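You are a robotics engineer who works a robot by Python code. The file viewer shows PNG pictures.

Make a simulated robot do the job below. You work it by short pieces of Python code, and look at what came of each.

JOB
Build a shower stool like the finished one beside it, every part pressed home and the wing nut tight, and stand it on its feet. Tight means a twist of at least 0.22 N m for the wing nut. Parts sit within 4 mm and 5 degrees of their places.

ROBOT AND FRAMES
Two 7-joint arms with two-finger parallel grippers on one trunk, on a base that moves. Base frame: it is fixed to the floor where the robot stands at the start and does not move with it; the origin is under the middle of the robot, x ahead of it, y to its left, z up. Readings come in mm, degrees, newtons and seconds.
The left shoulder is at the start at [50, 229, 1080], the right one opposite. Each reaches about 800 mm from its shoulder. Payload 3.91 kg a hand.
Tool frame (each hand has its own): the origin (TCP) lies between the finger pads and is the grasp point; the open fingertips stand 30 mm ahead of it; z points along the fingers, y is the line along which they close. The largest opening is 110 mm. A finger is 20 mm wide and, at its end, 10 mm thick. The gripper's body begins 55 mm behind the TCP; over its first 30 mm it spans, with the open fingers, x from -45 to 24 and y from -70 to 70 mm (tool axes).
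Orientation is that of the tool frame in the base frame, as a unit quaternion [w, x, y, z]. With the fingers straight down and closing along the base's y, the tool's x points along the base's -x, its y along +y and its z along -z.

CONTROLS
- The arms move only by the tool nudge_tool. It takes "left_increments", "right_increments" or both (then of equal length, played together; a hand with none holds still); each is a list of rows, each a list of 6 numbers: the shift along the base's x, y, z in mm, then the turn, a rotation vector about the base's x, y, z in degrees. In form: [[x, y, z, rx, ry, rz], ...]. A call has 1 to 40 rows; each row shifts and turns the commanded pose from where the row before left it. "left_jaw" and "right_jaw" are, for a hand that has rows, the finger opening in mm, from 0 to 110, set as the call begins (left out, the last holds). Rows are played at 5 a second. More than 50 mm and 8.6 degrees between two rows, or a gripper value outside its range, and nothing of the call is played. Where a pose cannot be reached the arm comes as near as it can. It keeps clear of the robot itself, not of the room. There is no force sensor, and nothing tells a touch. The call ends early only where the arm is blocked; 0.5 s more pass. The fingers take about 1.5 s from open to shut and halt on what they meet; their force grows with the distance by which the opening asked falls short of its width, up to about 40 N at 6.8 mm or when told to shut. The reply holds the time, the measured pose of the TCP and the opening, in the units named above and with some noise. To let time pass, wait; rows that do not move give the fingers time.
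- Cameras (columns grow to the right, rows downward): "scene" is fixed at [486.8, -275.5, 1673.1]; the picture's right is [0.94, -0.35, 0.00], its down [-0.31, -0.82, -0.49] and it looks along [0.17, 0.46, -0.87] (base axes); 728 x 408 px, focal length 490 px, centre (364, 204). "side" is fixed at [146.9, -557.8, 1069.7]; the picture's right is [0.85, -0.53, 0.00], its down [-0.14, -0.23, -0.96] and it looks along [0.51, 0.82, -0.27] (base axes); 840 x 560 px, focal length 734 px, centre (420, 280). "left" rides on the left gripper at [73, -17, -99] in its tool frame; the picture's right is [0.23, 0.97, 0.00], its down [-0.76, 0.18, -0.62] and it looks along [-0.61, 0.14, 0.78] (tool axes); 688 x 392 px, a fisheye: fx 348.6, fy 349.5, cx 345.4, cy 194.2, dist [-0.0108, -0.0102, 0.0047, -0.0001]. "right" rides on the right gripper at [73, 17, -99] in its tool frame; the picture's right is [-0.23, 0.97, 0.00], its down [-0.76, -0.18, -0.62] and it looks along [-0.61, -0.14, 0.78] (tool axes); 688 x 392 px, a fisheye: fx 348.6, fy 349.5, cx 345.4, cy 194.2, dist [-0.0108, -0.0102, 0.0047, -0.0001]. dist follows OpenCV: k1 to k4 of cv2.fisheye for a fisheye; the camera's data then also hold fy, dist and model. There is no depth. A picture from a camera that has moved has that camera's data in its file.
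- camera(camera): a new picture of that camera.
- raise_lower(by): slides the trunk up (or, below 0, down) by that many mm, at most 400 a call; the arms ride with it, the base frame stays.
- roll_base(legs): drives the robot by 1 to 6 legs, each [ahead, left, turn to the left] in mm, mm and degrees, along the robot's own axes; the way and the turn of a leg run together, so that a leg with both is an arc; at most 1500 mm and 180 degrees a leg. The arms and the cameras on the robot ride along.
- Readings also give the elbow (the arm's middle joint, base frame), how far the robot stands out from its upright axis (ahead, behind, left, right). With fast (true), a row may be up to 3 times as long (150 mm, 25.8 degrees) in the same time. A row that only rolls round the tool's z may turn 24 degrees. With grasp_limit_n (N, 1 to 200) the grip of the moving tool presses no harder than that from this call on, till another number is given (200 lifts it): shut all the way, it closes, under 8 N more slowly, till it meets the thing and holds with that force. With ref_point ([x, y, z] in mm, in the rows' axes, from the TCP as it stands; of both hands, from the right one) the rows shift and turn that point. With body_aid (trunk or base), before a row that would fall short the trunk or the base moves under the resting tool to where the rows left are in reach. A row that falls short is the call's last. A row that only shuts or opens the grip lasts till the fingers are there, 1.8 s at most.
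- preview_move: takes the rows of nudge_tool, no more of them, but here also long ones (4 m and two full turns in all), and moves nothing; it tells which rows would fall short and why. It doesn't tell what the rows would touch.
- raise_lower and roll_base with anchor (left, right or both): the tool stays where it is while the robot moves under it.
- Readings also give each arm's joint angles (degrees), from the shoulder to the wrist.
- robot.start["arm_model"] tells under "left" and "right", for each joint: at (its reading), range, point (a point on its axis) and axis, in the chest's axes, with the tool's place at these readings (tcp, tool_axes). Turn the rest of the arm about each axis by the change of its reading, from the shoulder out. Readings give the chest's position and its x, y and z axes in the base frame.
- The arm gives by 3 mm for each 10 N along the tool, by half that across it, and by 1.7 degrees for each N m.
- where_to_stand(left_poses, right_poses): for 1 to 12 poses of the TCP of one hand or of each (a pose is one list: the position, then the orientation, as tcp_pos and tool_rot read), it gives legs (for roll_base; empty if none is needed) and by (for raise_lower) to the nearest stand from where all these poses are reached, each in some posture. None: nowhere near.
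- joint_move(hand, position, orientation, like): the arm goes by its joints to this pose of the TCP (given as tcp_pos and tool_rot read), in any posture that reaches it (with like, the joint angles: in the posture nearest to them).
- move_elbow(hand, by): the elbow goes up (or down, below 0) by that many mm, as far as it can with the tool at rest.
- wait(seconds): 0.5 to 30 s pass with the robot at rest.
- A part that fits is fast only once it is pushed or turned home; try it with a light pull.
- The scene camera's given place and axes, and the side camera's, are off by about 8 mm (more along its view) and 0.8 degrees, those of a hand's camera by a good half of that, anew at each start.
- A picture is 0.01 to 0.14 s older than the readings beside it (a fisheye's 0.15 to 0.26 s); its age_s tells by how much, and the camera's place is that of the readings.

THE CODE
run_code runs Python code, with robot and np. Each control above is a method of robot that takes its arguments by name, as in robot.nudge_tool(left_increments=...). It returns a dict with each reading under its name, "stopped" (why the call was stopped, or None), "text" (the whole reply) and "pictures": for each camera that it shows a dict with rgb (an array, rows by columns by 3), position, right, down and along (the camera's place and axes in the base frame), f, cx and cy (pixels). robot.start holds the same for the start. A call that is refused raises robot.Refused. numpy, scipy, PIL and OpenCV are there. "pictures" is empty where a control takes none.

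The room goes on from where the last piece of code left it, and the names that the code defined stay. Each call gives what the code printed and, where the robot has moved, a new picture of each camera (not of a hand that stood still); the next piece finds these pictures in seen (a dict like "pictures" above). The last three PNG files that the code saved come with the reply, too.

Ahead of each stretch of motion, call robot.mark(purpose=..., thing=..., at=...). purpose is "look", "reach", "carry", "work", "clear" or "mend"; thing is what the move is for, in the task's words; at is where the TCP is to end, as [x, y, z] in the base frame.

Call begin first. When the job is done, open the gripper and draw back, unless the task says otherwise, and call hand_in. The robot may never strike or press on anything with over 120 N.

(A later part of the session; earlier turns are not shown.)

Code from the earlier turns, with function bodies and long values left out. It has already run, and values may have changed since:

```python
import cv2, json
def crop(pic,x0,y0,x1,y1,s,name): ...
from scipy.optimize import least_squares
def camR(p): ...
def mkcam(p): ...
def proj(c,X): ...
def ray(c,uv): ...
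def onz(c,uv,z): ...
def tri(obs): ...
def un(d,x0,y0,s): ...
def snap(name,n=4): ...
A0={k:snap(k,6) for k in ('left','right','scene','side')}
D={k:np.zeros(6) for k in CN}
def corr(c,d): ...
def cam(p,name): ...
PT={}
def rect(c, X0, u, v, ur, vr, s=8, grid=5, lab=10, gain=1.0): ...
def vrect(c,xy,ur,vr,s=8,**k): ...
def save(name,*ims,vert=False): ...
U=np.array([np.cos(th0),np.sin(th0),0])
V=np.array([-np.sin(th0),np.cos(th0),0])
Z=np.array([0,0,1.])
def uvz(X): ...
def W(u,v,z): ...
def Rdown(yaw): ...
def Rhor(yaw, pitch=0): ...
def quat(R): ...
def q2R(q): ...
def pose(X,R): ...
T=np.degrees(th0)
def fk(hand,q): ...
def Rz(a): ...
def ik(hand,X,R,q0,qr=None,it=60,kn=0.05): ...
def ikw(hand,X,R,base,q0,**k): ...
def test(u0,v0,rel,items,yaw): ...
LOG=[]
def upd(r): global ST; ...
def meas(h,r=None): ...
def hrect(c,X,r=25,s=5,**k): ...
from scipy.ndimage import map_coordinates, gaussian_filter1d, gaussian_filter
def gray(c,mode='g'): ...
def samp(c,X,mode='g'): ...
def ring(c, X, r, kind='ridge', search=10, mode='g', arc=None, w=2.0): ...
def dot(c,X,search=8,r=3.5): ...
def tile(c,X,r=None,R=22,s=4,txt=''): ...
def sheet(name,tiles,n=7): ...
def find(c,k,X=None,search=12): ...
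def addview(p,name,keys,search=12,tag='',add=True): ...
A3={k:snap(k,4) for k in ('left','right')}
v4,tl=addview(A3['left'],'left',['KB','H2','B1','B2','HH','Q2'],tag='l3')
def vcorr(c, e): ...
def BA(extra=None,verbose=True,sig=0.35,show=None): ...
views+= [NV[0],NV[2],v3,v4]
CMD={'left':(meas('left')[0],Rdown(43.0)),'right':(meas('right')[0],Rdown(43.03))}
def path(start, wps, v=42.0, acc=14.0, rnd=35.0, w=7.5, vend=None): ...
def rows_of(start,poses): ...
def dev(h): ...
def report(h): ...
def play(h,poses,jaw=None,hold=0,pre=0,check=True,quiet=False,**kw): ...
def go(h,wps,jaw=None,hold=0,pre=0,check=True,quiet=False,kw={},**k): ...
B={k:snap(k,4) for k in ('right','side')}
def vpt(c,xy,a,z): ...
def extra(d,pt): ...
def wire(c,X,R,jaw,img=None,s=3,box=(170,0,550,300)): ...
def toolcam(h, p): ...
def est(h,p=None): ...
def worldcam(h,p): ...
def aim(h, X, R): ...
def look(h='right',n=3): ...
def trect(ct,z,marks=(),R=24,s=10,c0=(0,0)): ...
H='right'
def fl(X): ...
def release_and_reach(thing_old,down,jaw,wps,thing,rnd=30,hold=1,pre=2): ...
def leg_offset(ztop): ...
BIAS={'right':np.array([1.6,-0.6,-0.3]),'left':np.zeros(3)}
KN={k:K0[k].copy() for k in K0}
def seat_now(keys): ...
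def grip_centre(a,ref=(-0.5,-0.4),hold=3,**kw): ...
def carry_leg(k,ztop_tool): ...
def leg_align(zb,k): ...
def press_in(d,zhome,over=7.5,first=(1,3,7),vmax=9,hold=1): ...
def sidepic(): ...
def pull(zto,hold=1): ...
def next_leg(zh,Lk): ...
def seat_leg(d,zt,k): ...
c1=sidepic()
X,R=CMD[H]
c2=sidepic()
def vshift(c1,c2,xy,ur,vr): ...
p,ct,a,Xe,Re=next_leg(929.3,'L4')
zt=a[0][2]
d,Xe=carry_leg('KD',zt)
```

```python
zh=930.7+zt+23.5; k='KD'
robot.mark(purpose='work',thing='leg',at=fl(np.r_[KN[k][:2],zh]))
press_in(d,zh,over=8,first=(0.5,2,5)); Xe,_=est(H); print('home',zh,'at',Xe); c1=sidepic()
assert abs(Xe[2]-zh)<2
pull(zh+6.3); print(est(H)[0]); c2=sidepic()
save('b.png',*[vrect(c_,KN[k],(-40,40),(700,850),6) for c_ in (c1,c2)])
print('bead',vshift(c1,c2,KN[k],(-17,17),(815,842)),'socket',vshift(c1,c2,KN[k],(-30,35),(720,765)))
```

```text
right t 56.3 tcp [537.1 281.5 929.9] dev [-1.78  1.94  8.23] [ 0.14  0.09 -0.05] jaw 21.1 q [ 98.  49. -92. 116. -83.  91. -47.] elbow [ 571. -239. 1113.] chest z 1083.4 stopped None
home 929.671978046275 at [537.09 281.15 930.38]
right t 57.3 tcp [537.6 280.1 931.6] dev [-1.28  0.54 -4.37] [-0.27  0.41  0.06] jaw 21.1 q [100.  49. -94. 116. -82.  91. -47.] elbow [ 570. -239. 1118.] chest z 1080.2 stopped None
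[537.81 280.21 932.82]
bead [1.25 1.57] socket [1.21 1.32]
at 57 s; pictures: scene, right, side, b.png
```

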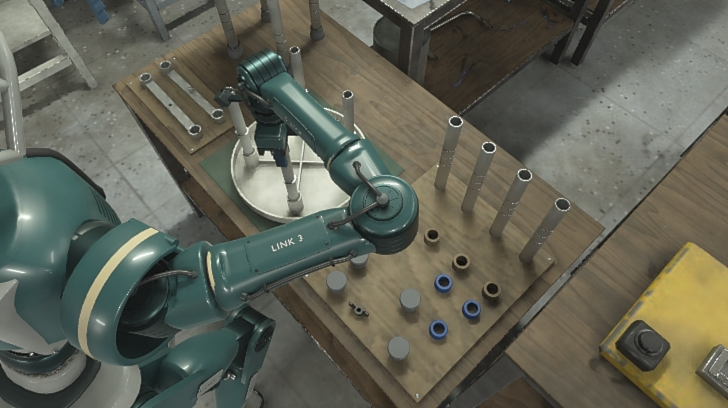

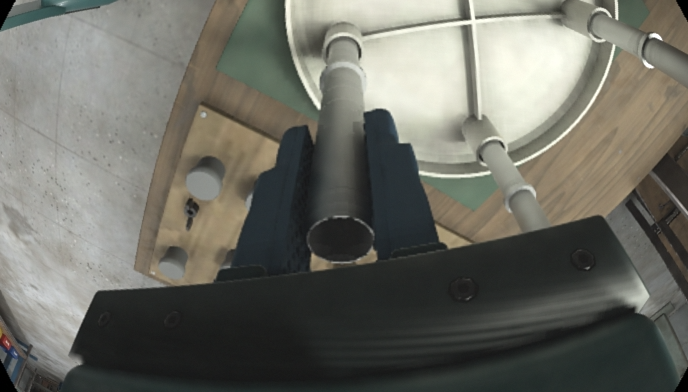

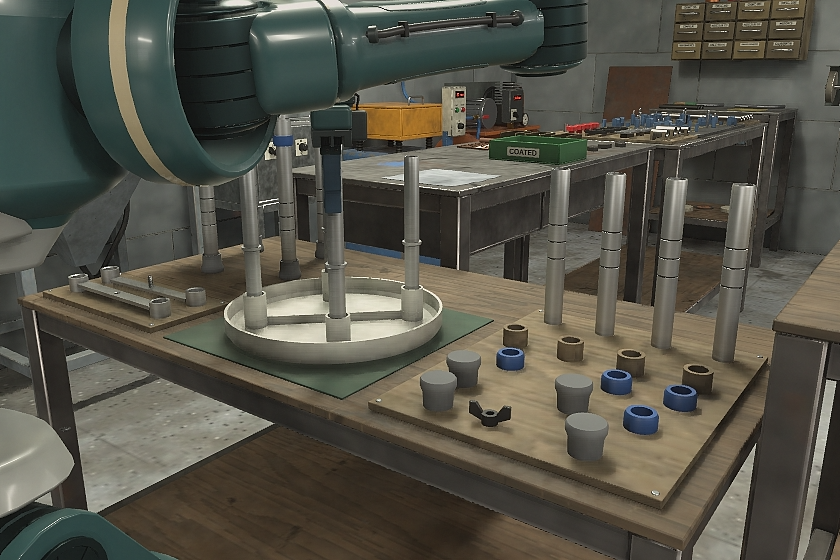

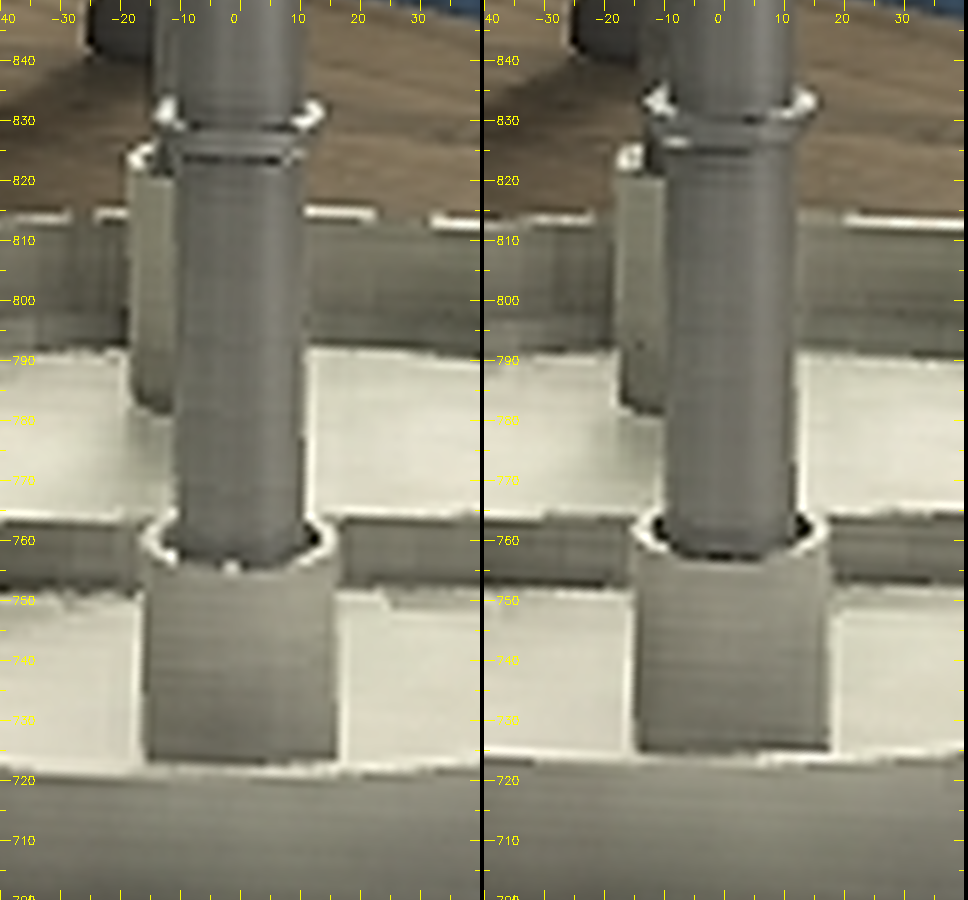

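```python
cs=cam(B['side'],'side'); 
for i,l in enumerate(LOG[:8]): print(i,l['time_s'],l['right_tcp_pos'])
Xg,Rg=meas('right',LOG[4])
im1=rect(cs,Xg+Rg@[0,17,0],-Rg[:,0],-Rg[:,2],(-130,110),(-40,200),4,gain=1.8,grid=10,lab=20)
cs0=cam(A0['side'],'side'); Xg,Rg=meas('left',LOG[0])
im2=rect(cs0,Xg+Rg@[0,-17,0],-Rg[:,0],-Rg[:,2],(-130,110),(-40,140),3,gain=1.8,grid=10,lab=20)
save('a.png',im1,im2)
ims=[]
for a_,b_ in (('B1','B2'),('H1','H2')):
    m=(PT[a_]+PT[b_])/2; e=(PT[a_]-PT[b_]); e[2]=0; e/=np.linalg.norm(e); print(a_,m,np.degrees(np.arctan2(e[1],e[0]))-T)
    n=np.array([e[1],-e[0],0]); n*=-np.sign(n@U)
    ims.append(rect(cs0,np.r_[m[:2],0],e,Z,(-140,140),(700,760),4.6))
    ims.append(rect(cs0,np.r_[m[:2],0]+11*n,e,Z,(-140,140),(700,760),4.6))
save('b.png',*ims,vert=True); print(PT['HH'],PT['N'])
cl=vcorr(cam(A3['left'],'left'),v4['e']); m=(PT['B1']+PT['B2'])/2
save('c.png',rect(cl,np.r_[m[:2],721],-V,U,(-140,140),(-95,30),4.6))
```

```text
0 0.0 [410.3, -72.7, 978.4]
1 2.2 [406.8, 293.3, 979.1]
2 3.6 [469.3, 366.9, 978.4]
3 4.1 [469.6, 367.0, 978.6]
4 6.9 [755.7, 171.1, 1004.4]
5 8.3 [758.5, 174.8, 915.7]
6 9.2 [757.1, 174.5, 915.9]
7 12.3 [625.0, 491.1, 972.9]
B1 [386.78 692.29 735.09] -88.3513179865094
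H1 [327.88 666.05 735.05] -90.28904471084817
[327.66 666.25 726.39] [583.7    3.86 721.69]
at 57 s; pictures: a.png, b.png, c.png
```

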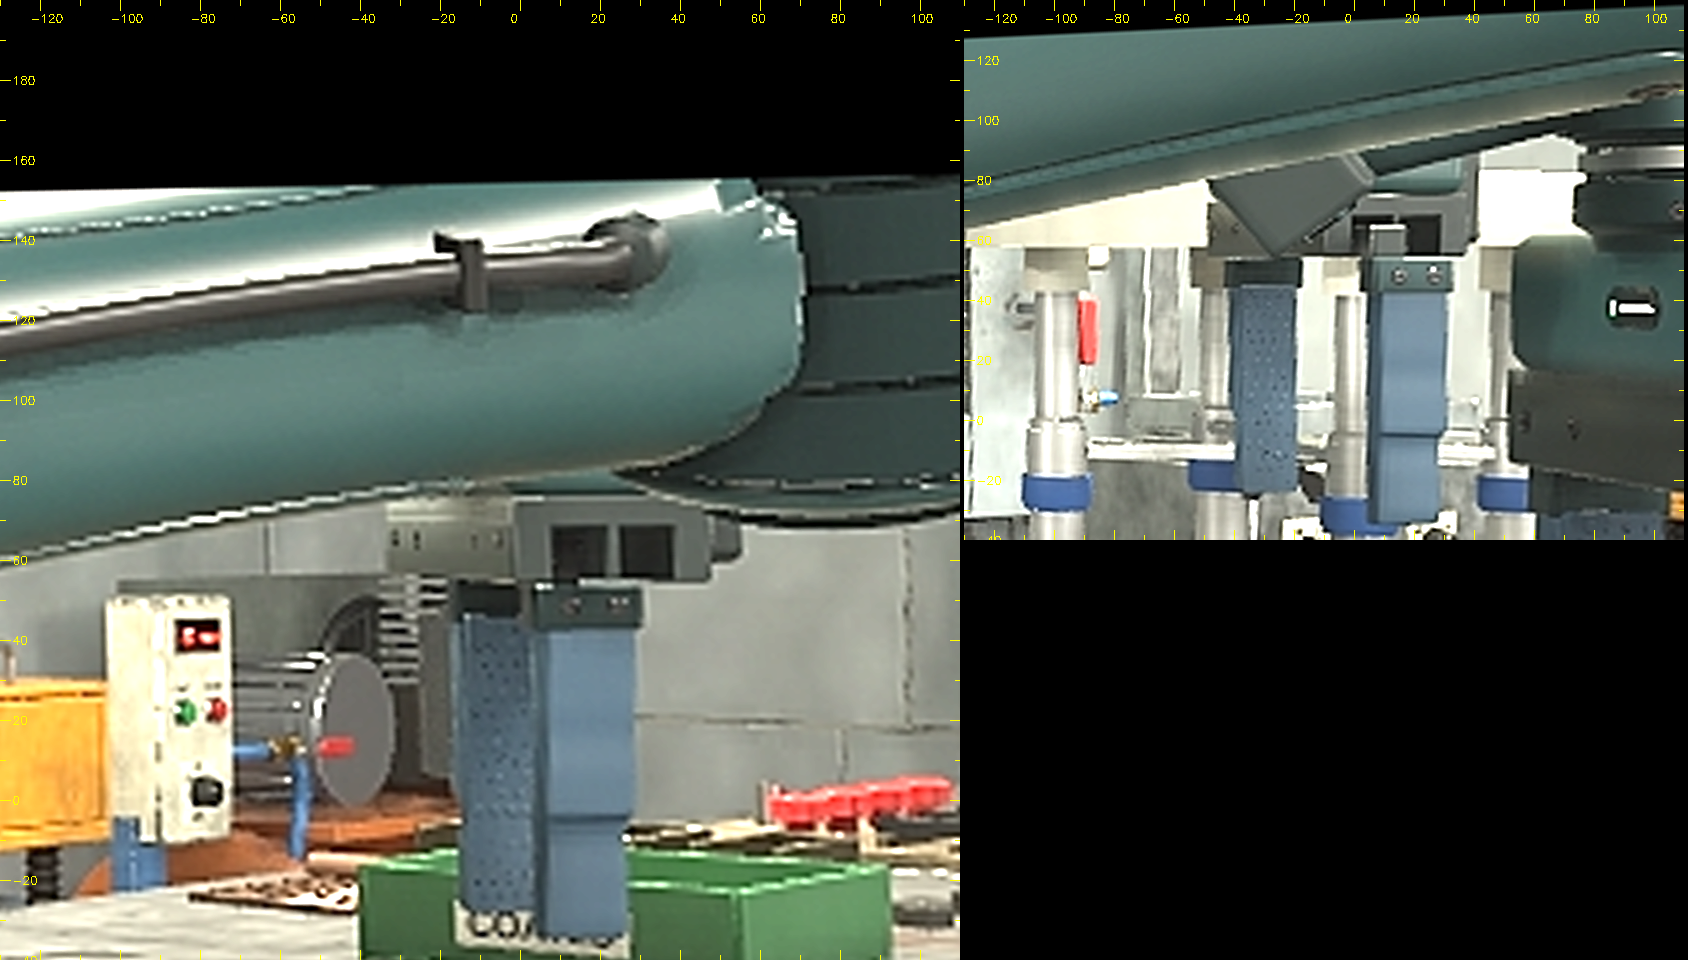

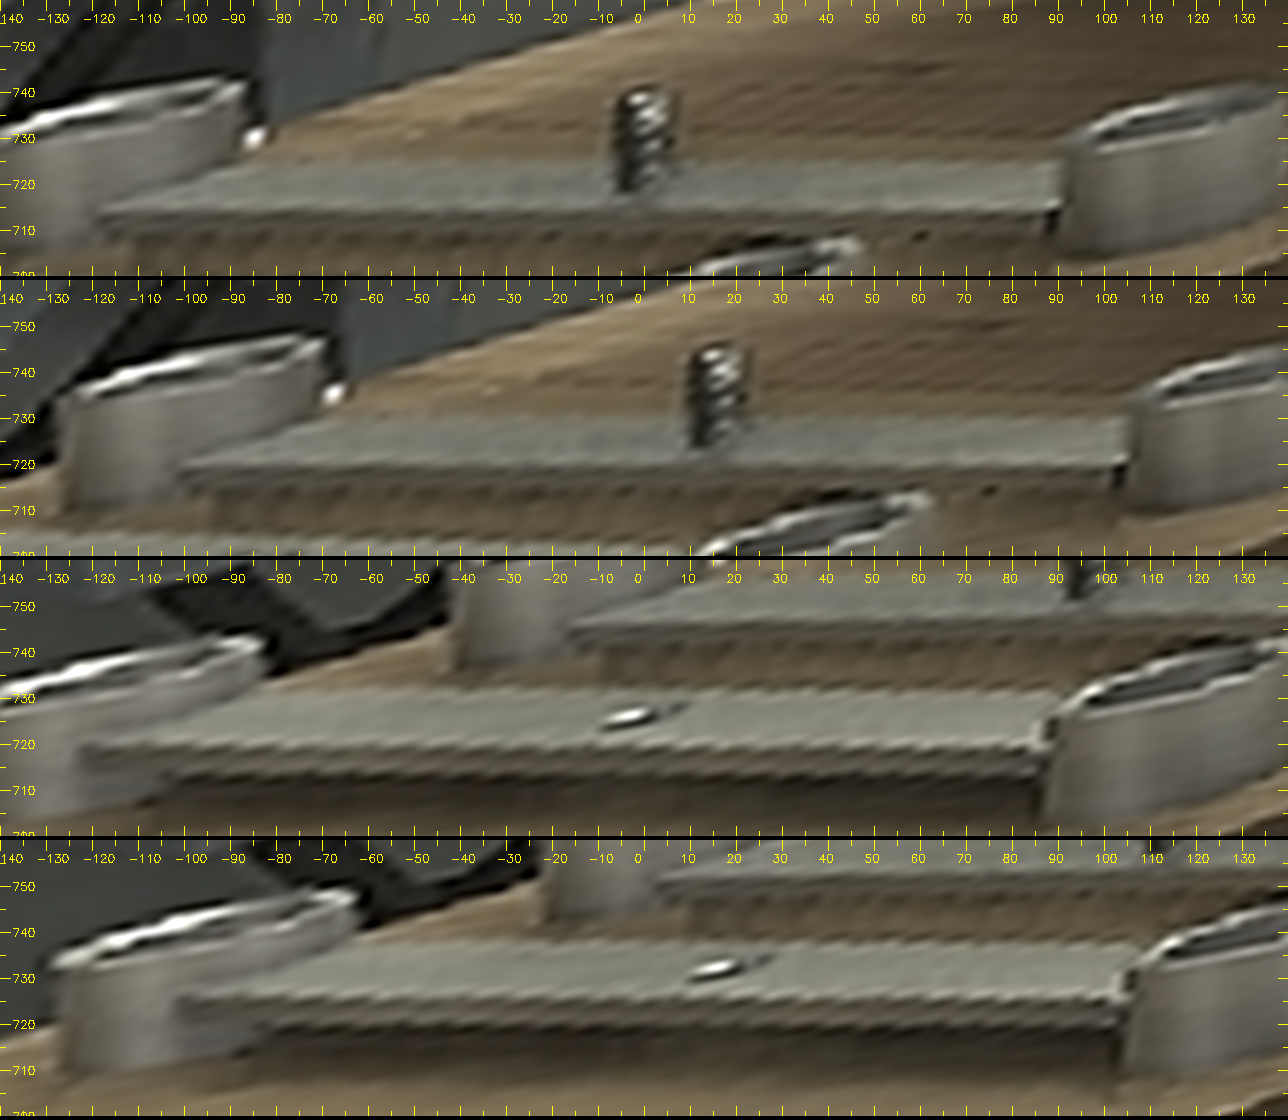

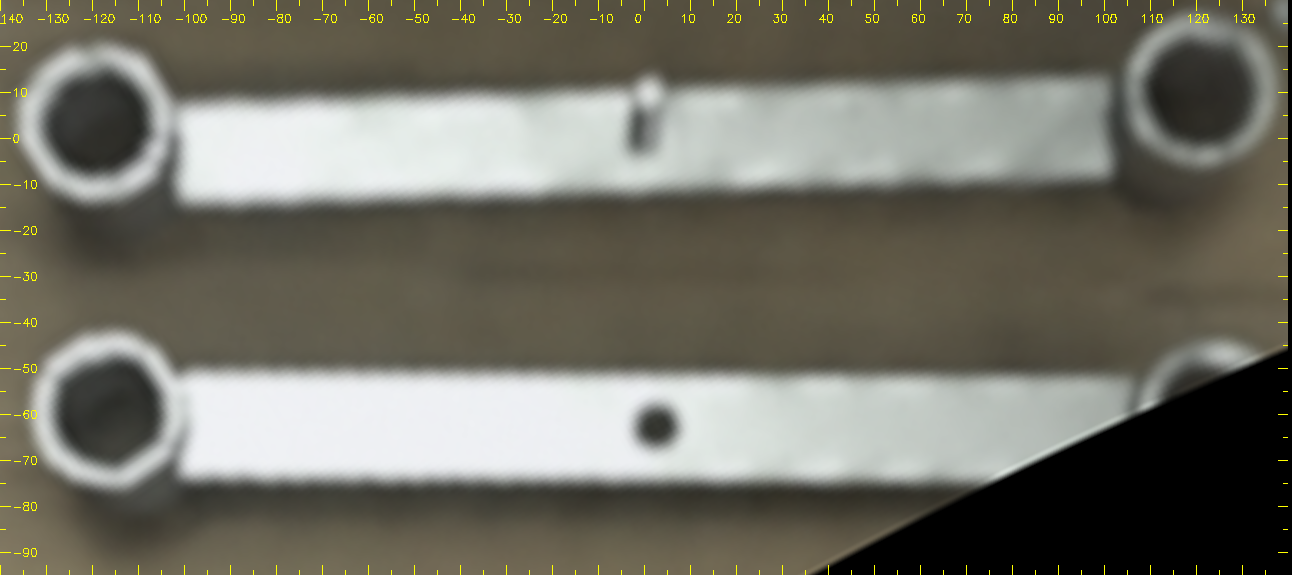

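```python
X,R=CMD[H]
play(H,[(np.r_[X[:2],zh+1.5],R),(np.r_[X[:2],zh-.5],R)],quiet=True)
robot.mark(purpose='clear',thing='leg',at=fl(np.r_[X[:2],1030]))
play(H,[],jaw=62,hold=2)
z0=ST['chest position'][2]; x0=est(H)[0]
r=upd(robot.raise_lower(by=100,anchor='left')); print(r['text'])
print(est(H)[0]-x0)
```

```text
right t 59.1 tcp [537.3 278.9 929.8] dev [-1.58 -0.66  0.63] [0.   0.   0.06] jaw 62.4 q [100.  49. -94. 116. -83.  90. -47.] elbow [ 573. -240. 1115.] chest z 1080.0 stopped None
time_s: 61.3
left_tcp_pos: [248.0, 713.2, 1020.1]
left_tool_rot: [-0.001, -0.366, 0.931, 0.0]
left_gripper_width: 110.1
left_joint angles: [77.2, 57.1, -66.9, 93.2, 83.6, -102.5, 34.0]
left_elbow: [-36.4, 646.9, 1146.0]
right_tcp_pos: [536.4, 279.7, 1028.4]
right_tool_rot: [0.0, 0.2, 0.98, 0.0]
right_gripper_width: 62.4
right_joint angles: [99.4, 49.4, -94.0, 116.5, -83.1, 90.0, -46.9]
right_elbow: [623.2, -6.9, 1216.2]
trunk travel left (down, up): [-400.0, 103.0]
robot x, y, heading: [118.3, 142.3, 43.1]
stands out: [533.0, 295.0, 548.0, 512.0]
chest position: [118.7, 141.2, 1181.6]
chest axes: [[0.731, 0.6824, 0.0], [-0.6824, 0.731, 0.0], [0.0, 0.0, 1.0]]
[-0.82  1.07 99.  ]
at 61 s; pictures: scene, right, side
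```

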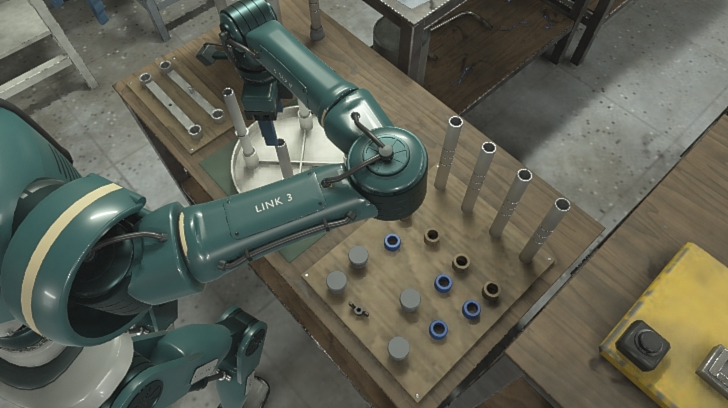

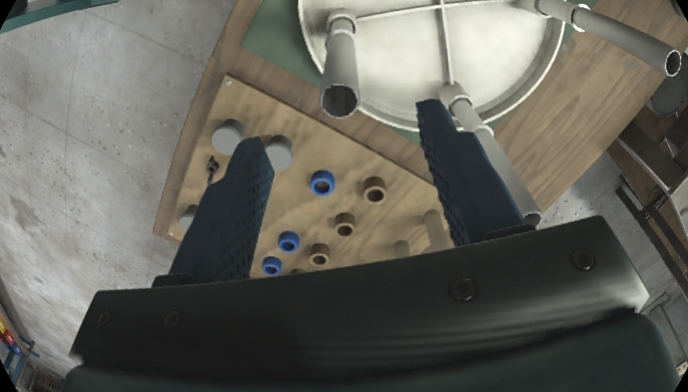

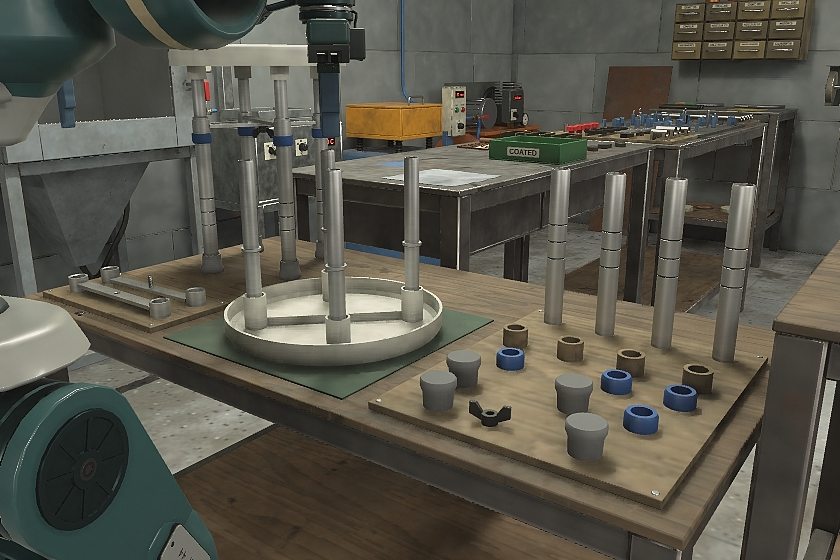

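```python
CMD['right']=(CMD['right'][0]+[0,0,100],CMD['right'][1])
S1=snap('side',6); cs=cam(S1,'side')
crop(S1,160,35,360,175,6,'a.png')
pn=[v for v in views if v.get('tag')=='r5'][0]; cn=vcorr(corr(pn['c'],D['right']),pn['e'])
c0=vcorr(corr(views[3]['c'],D['right']),views[3]['e'])
N=PT['N']
save('b.png',*[rect(c_,np.r_[N[:2],733],-V,U,(-32,32),(-32,32),6) for c_ in (cn,c0,cam(A0['scene'],'scene'))],vrect(cs,N,(-32,32),(700,745),6))
p=snap('right',3); c,Xe,Re=worldcam('right',p); print(Xe,CMD['right'][0])
cc=cam(snap('scene',4),'scene')
for k in ('KA','KB','KC','KD'):
    print(k,KN[k],ring(c,np.r_[KN[k][:2],954.3],9.7,'ridge',5,w=1.)[:2] if k in('KB','KD') else '',ring(cc,np.r_[KN[k][:2],954.3],9.7,'ridge',5,w=2.)[:2] if k=='KA' else '')
```

```text
[ 536.08  279.96 1028.25] [ 538.88  279.56 1029.17]
KA [476.03 432.71 760.89]  (array([476.57, 430.93, 954.3 ]), np.float64(9.304115283144323))
KB [627.05 490.83 760.91] (array([628.32, 490.49, 954.3 ]), np.float64(9.429275436658472)) 
KC [689.1  340.38 760.92]  
KD [536.97 278.69 760.84] (array([536.19, 277.81, 954.3 ]), np.float64(9.689957309497384))
at 61 s; pictures: a.png, b.png
```

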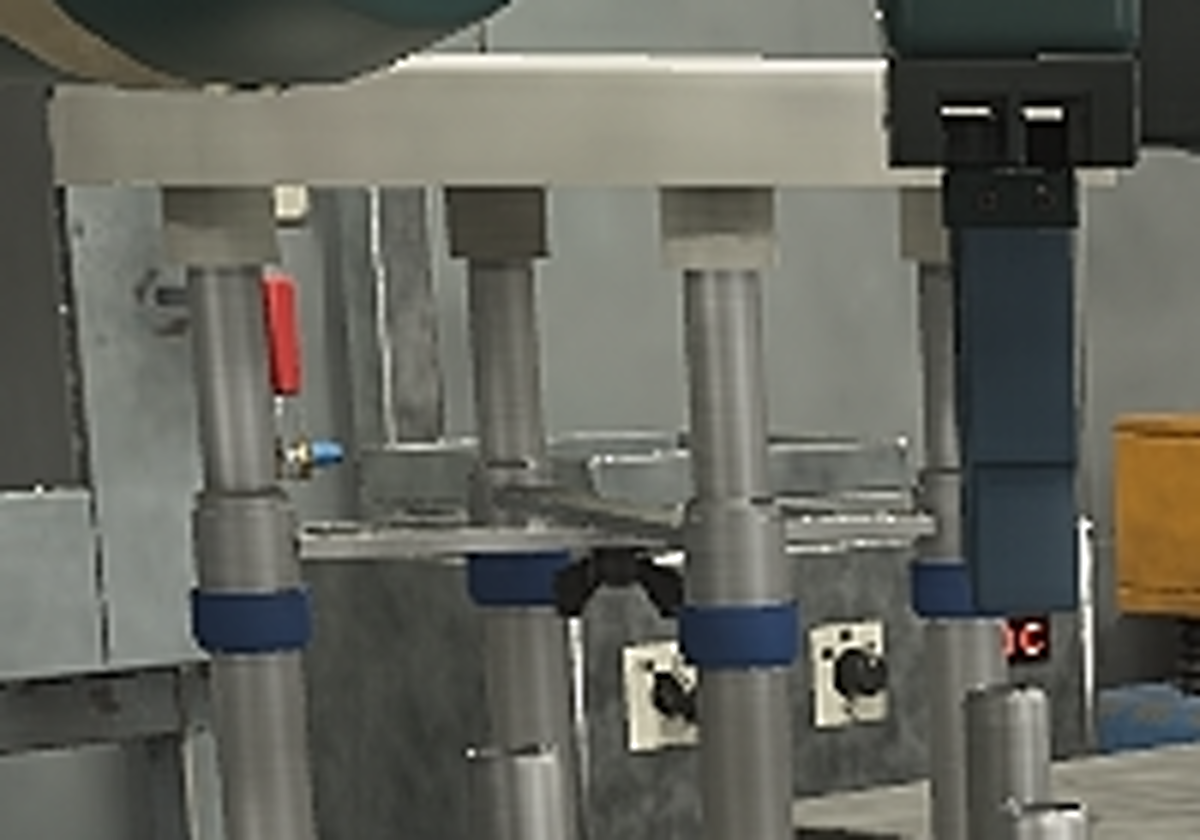

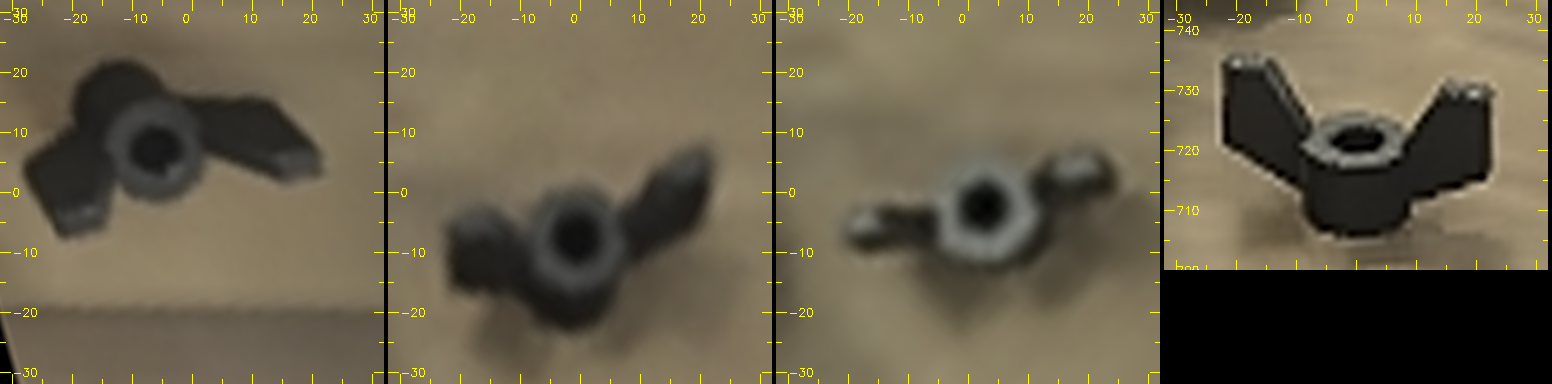

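```python
def play2(pl,pr,jl=None,jr=None,hold=0,check=True,pre=0,**kw):
    pl=[CMD['left']]*pre+list(pl); pr=[CMD['right']]*pre+list(pr)
    n=max(len(pl),len(pr))+hold
    pl=pl+[pl[-1] if pl else CMD['left']]*(n-len(pl)); pr=pr+[pr[-1] if pr else CMD['right']]*(n-len(pr))
    a=dict(left_increments=rows_of(CMD['left'],pl),right_increments=rows_of(CMD['right'],pr))
    if check:
        pv=robot.preview_move(**a)
        if 'every row is in reach' not in pv['text']: raise RuntimeError(pv['text'])
    if jl is not None: a['left_jaw']=float(jl)
    if jr is not None: a['right_jaw']=float(jr)
    r=upd(robot.nudge_tool(**a,**kw)); CMD['left']=pl[-1]; CMD['right']=pr[-1]
    report('left'); report('right')
    if r['stopped']: print(r['text']); raise RuntimeError('stopped')
    return r
CMD['left']=est('left'); print(CMD['left'][0])
CMD['left']=(CMD['left'][0],Rdown(43.0))
mB=(PT['B1']+PT['B2'])/2; RB=Rdown(T-88.35); RN=Rdown(T+14.2)
pl=path(CMD['left'],[(np.r_[mB[:2],840],RB),(np.r_[mB[:2],762],RB)],rnd=50)
pr=path(CMD['right'],[(W(560,-120,1000),Rdown(T-15)),(np.r_[(N+BIAS['right'])[:2],880],Rdown(T+8)),(np.r_[(N+BIAS['right'])[:2],800],RN)],rnd=60)
print(len(pl),len(pr))
robot.mark(purpose='reach',thing='brace with stud',at=fl(np.r_[mB[:2],743]))
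play2(pl,pr,jl=48,jr=62,hold=1)
pL,c,Xe,Re=look('left'); ct=toolcam('left',pL)
save('a.png',wire(ct,np.zeros(3),np.eye(3),ST['left_gripper_width'],box=(150,0,530,300)))
save('b.png',rect(ct,[0,0,Xe[2]-720],[0,1,0],[1,0,0],(-90,90),(-90,60),6))
```

```text
[ 247.76  713.78 1019.95]
19 13
left t 65.6 tcp [386.7 691.9 764.2] dev [-0.08 -0.39  2.2 ] [-0.13  0.22  0.05] jaw 47.5 q [ 63.  24. -81.  50.  72. -73. -82.] elbow [ 335.  511. 1048.] chest z 1178.3 stopped None
right t 65.6 tcp [584.1   2.  801.1] dev [-1.2  -1.26  1.1 ] [ 0.07  0.14 -0.07] jaw 62.4 q [  76.   95. -118.  122. -114.   55. -138.] elbow [ 393. -404. 1171.] chest z 1178.3 stopped None
est [386.92 692.15 763.46] tilt [-0.1   0.24  0.08]
at 66 s; pictures: scene, right, left, side, a.png, b.png
```

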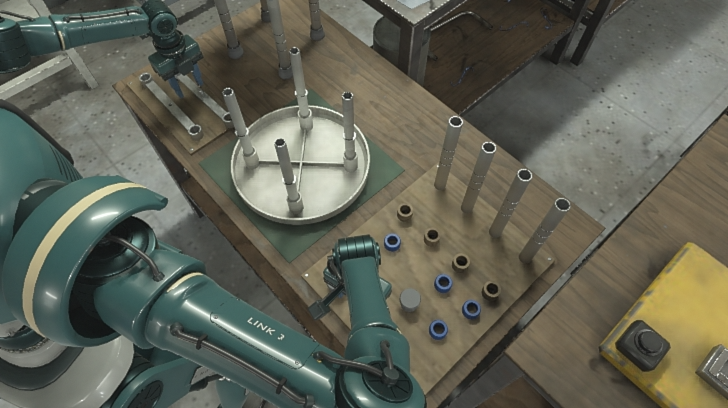

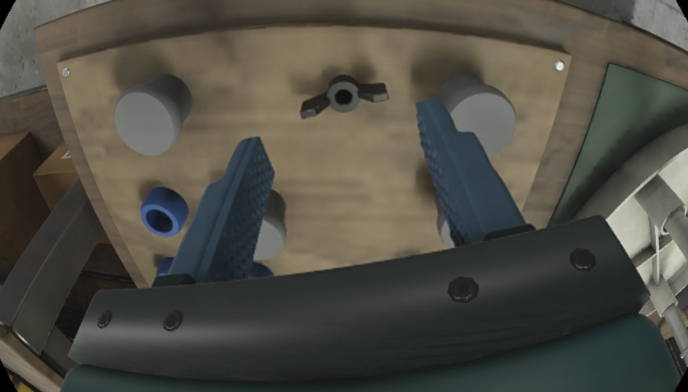

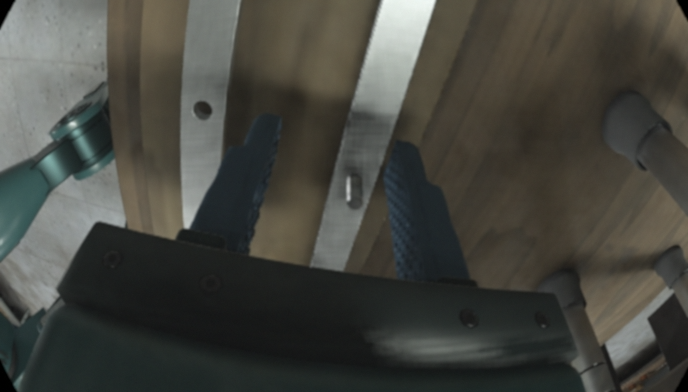

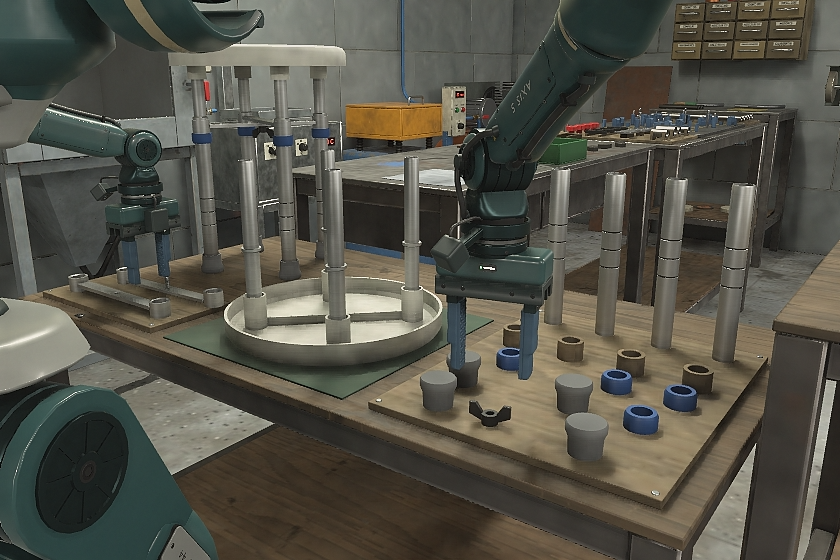

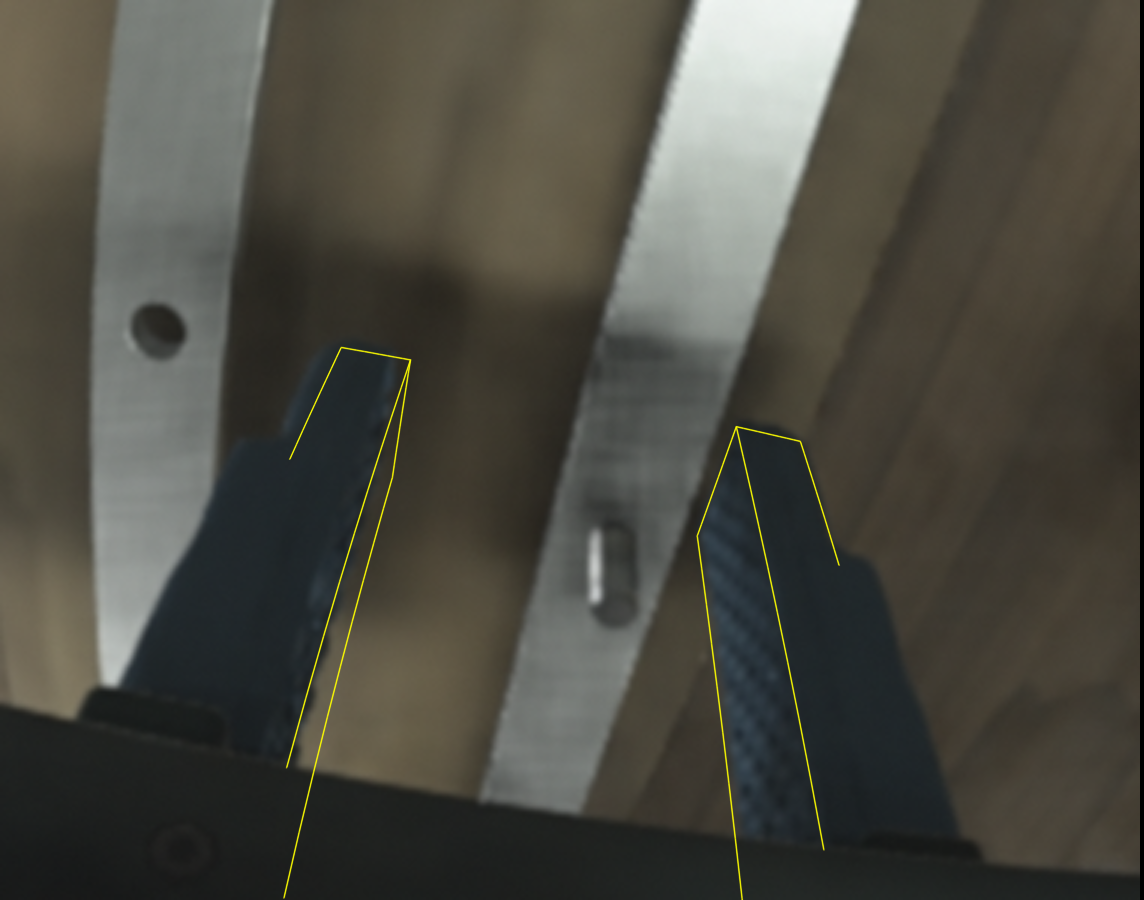

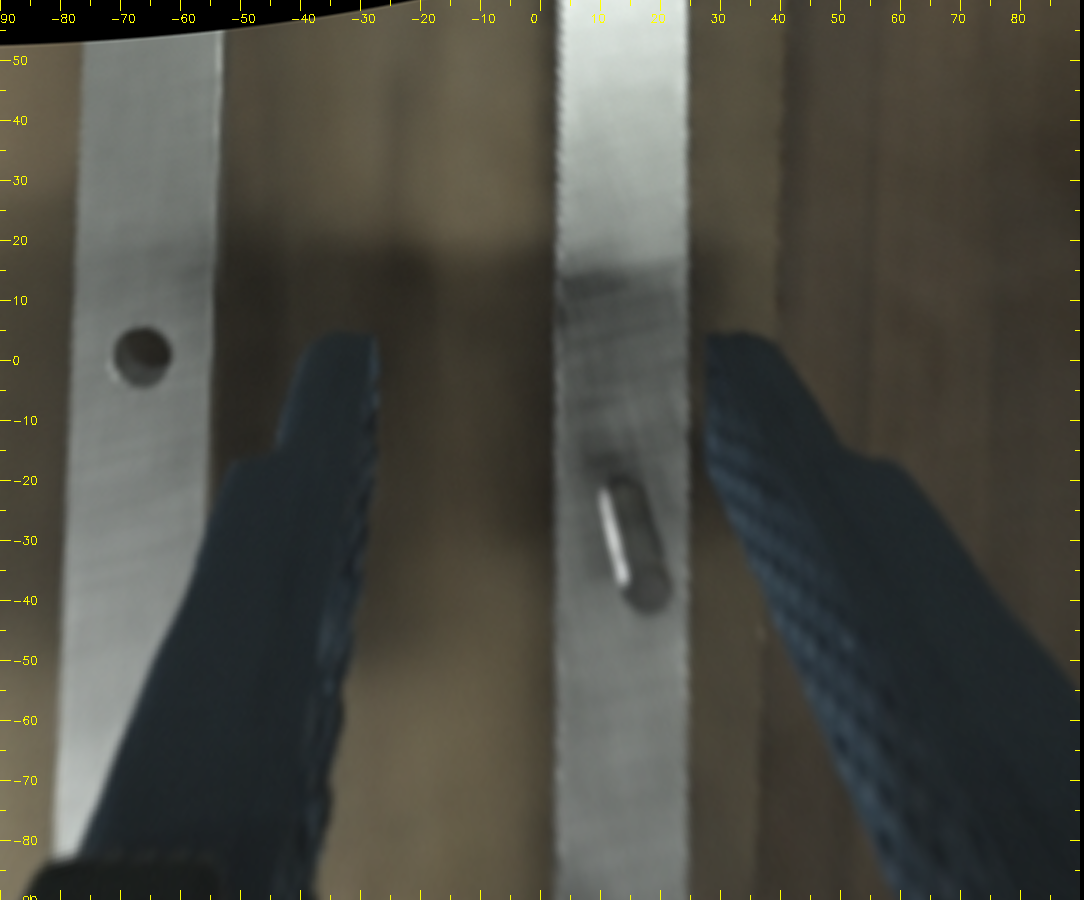

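```python
H='left'
def bar_edges(ct,z,xr=(-60,45),y0=0):
    xs=np.arange(xr[0],xr[1],2.); out=[]
    for sg in (-1,1):
        ys=y0+sg*11+np.arange(-3,3.01,.1); A,Bm=np.meshgrid(xs,ys,indexing='ij')
        I=samp(ct,np.stack([A,Bm,A*0+z],-1)); g=-sg*gaussian_filter1d(I,3,axis=1,order=1); i=g.argmax(1); ok=(i>2)&(i<len(ys)-3)&(g.max(1)>.5*np.median(g.max(1)))
        s=least_squares(lambda q:q[0]+q[1]*xs[ok]-ys[i][ok],[y0+sg*11,0],loss='cauchy',f_scale=.15); out.append((s.x[0],np.degrees(s.x[1]),ok.mean()))
    return np.array(out)
print(bar_edges(ct,Xe[2]-720,y0=13.5))
top=onz(ct,proj(ct,[-38.5,17.7,Xe[2]-720]),Xe[2]-739.5); print(top)
d=Re@np.array([-23,13.6,0.]); X,R=CMD[H]
robot.mark(purpose='reach',thing='brace with stud',at=fl(np.r_[(Xe+d)[:2],743]))
go(H,[(X+d+[0,0,-3],R),(np.r_[(X+d)[:2],741.8],R)],rnd=8,v=14,acc=7,hold=1)
pL,c,Xe,Re=look('left'); ct=toolcam('left',pL)
print(bar_edges(ct,Xe[2]-720))
cs=sidepic()
save('b.png',rect(ct,[0,0,Xe[2]-720],[0,1,0],[1,0,0],(-45,45),(-50,40),8),vrect(cs,Xe,(-50,50),(690,780),6))
```

```text
[[ 2.68  0.13  0.98]
 [24.65 -0.15  1.  ]]
[-22.79  13.47  23.96]
left t 67.0 tcp [407.8 676.1 744.8] dev [-0.65 -0.56  3.  ] [-0.13  0.22  0.05] jaw 47.5 q [ 62.  17. -81.  42.  71. -71. -83.] elbow [ 349.  483. 1040.] chest z 1178.3 stopped None
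est [408.67 676.01 744.31] tilt [-0.07  0.21  0.02]
[[-10.53   0.22   1.  ]
 [ 11.11  -0.08   1.  ]]
at 67 s; pictures: scene, left, side, b.png
```

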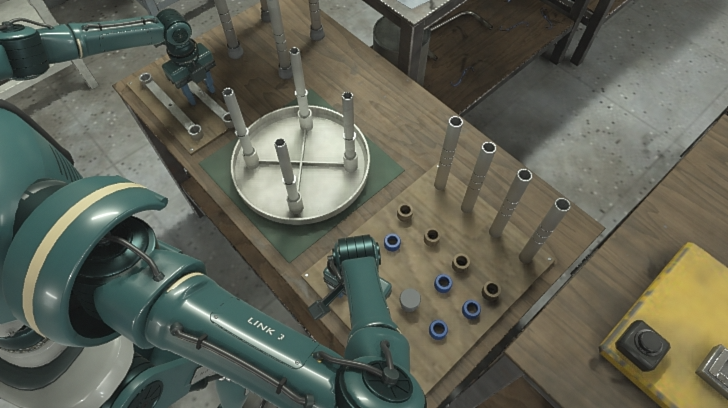

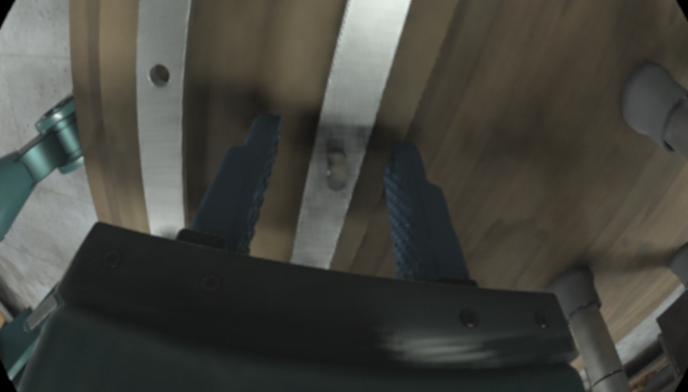

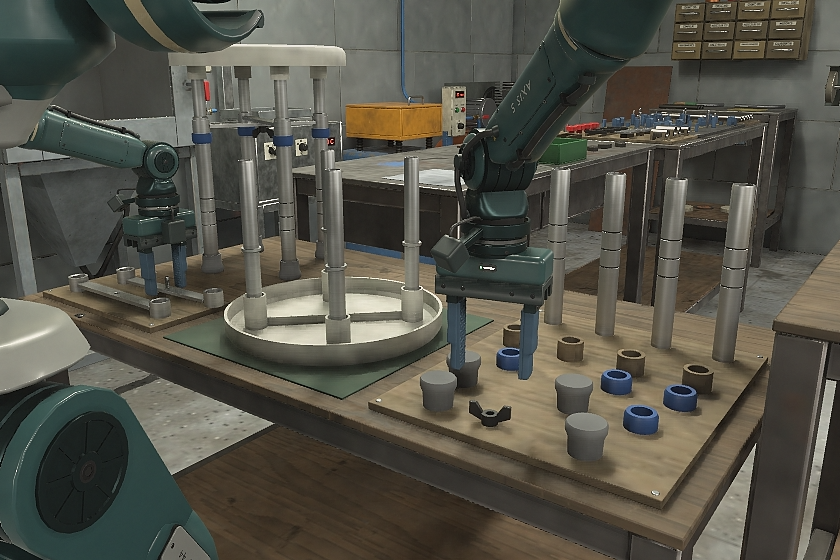

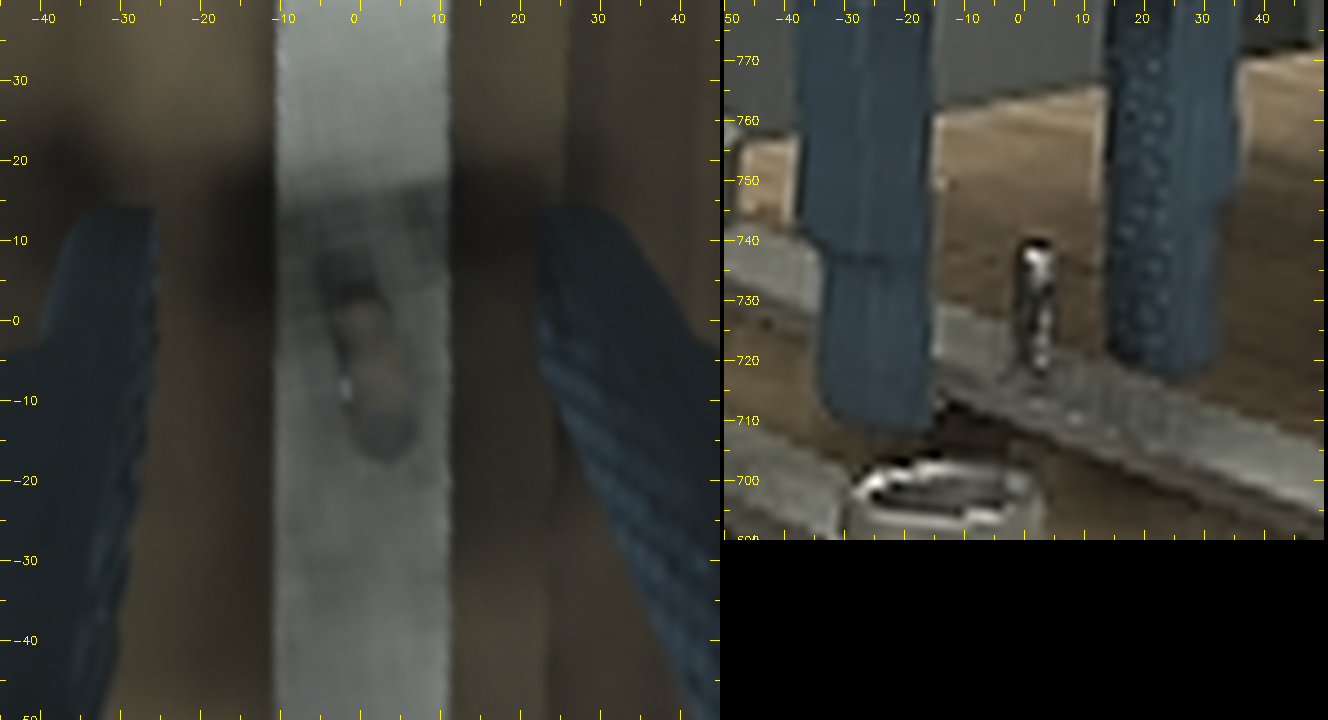

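```python
X,R=CMD[H]
play(H,[(X+R@[-0.5,1.0,2.0],R)],jaw=0,hold=3)
pL,c,Xe,Re=look('left'); ct=toolcam('left',pL)
print(bar_edges(ct,Xe[2]-720))
cs=sidepic()
save('b.png',rect(ct,[0,0,Xe[2]-720],[0,1,0],[1,0,0],(-35,35),(-40,40),9),vrect(cs,Xe,(-50,50),(690,780),6))
save('a.png',wire(ct,np.zeros(3),np.eye(3),ST['left_gripper_width'],box=(230,60,450,280),s=5))
```

```text
left t 67.9 tcp [409.  676.4 741.5] dev [-0.56 -0.2   1.7 ] [-0.19  0.13  0.15] jaw 21.4 q [ 62.  17. -81.  42.  71. -70. -84.] elbow [ 351.  478. 1038.] chest z 1178.3 stopped None
est [409.04 677.15 741.78] tilt [-0.23  0.11  0.09]
[[-11.77  -1.33   0.94]
 [  9.5   -0.06   0.81]]
at 68 s; pictures: scene, left, side, b.png, a.png
```

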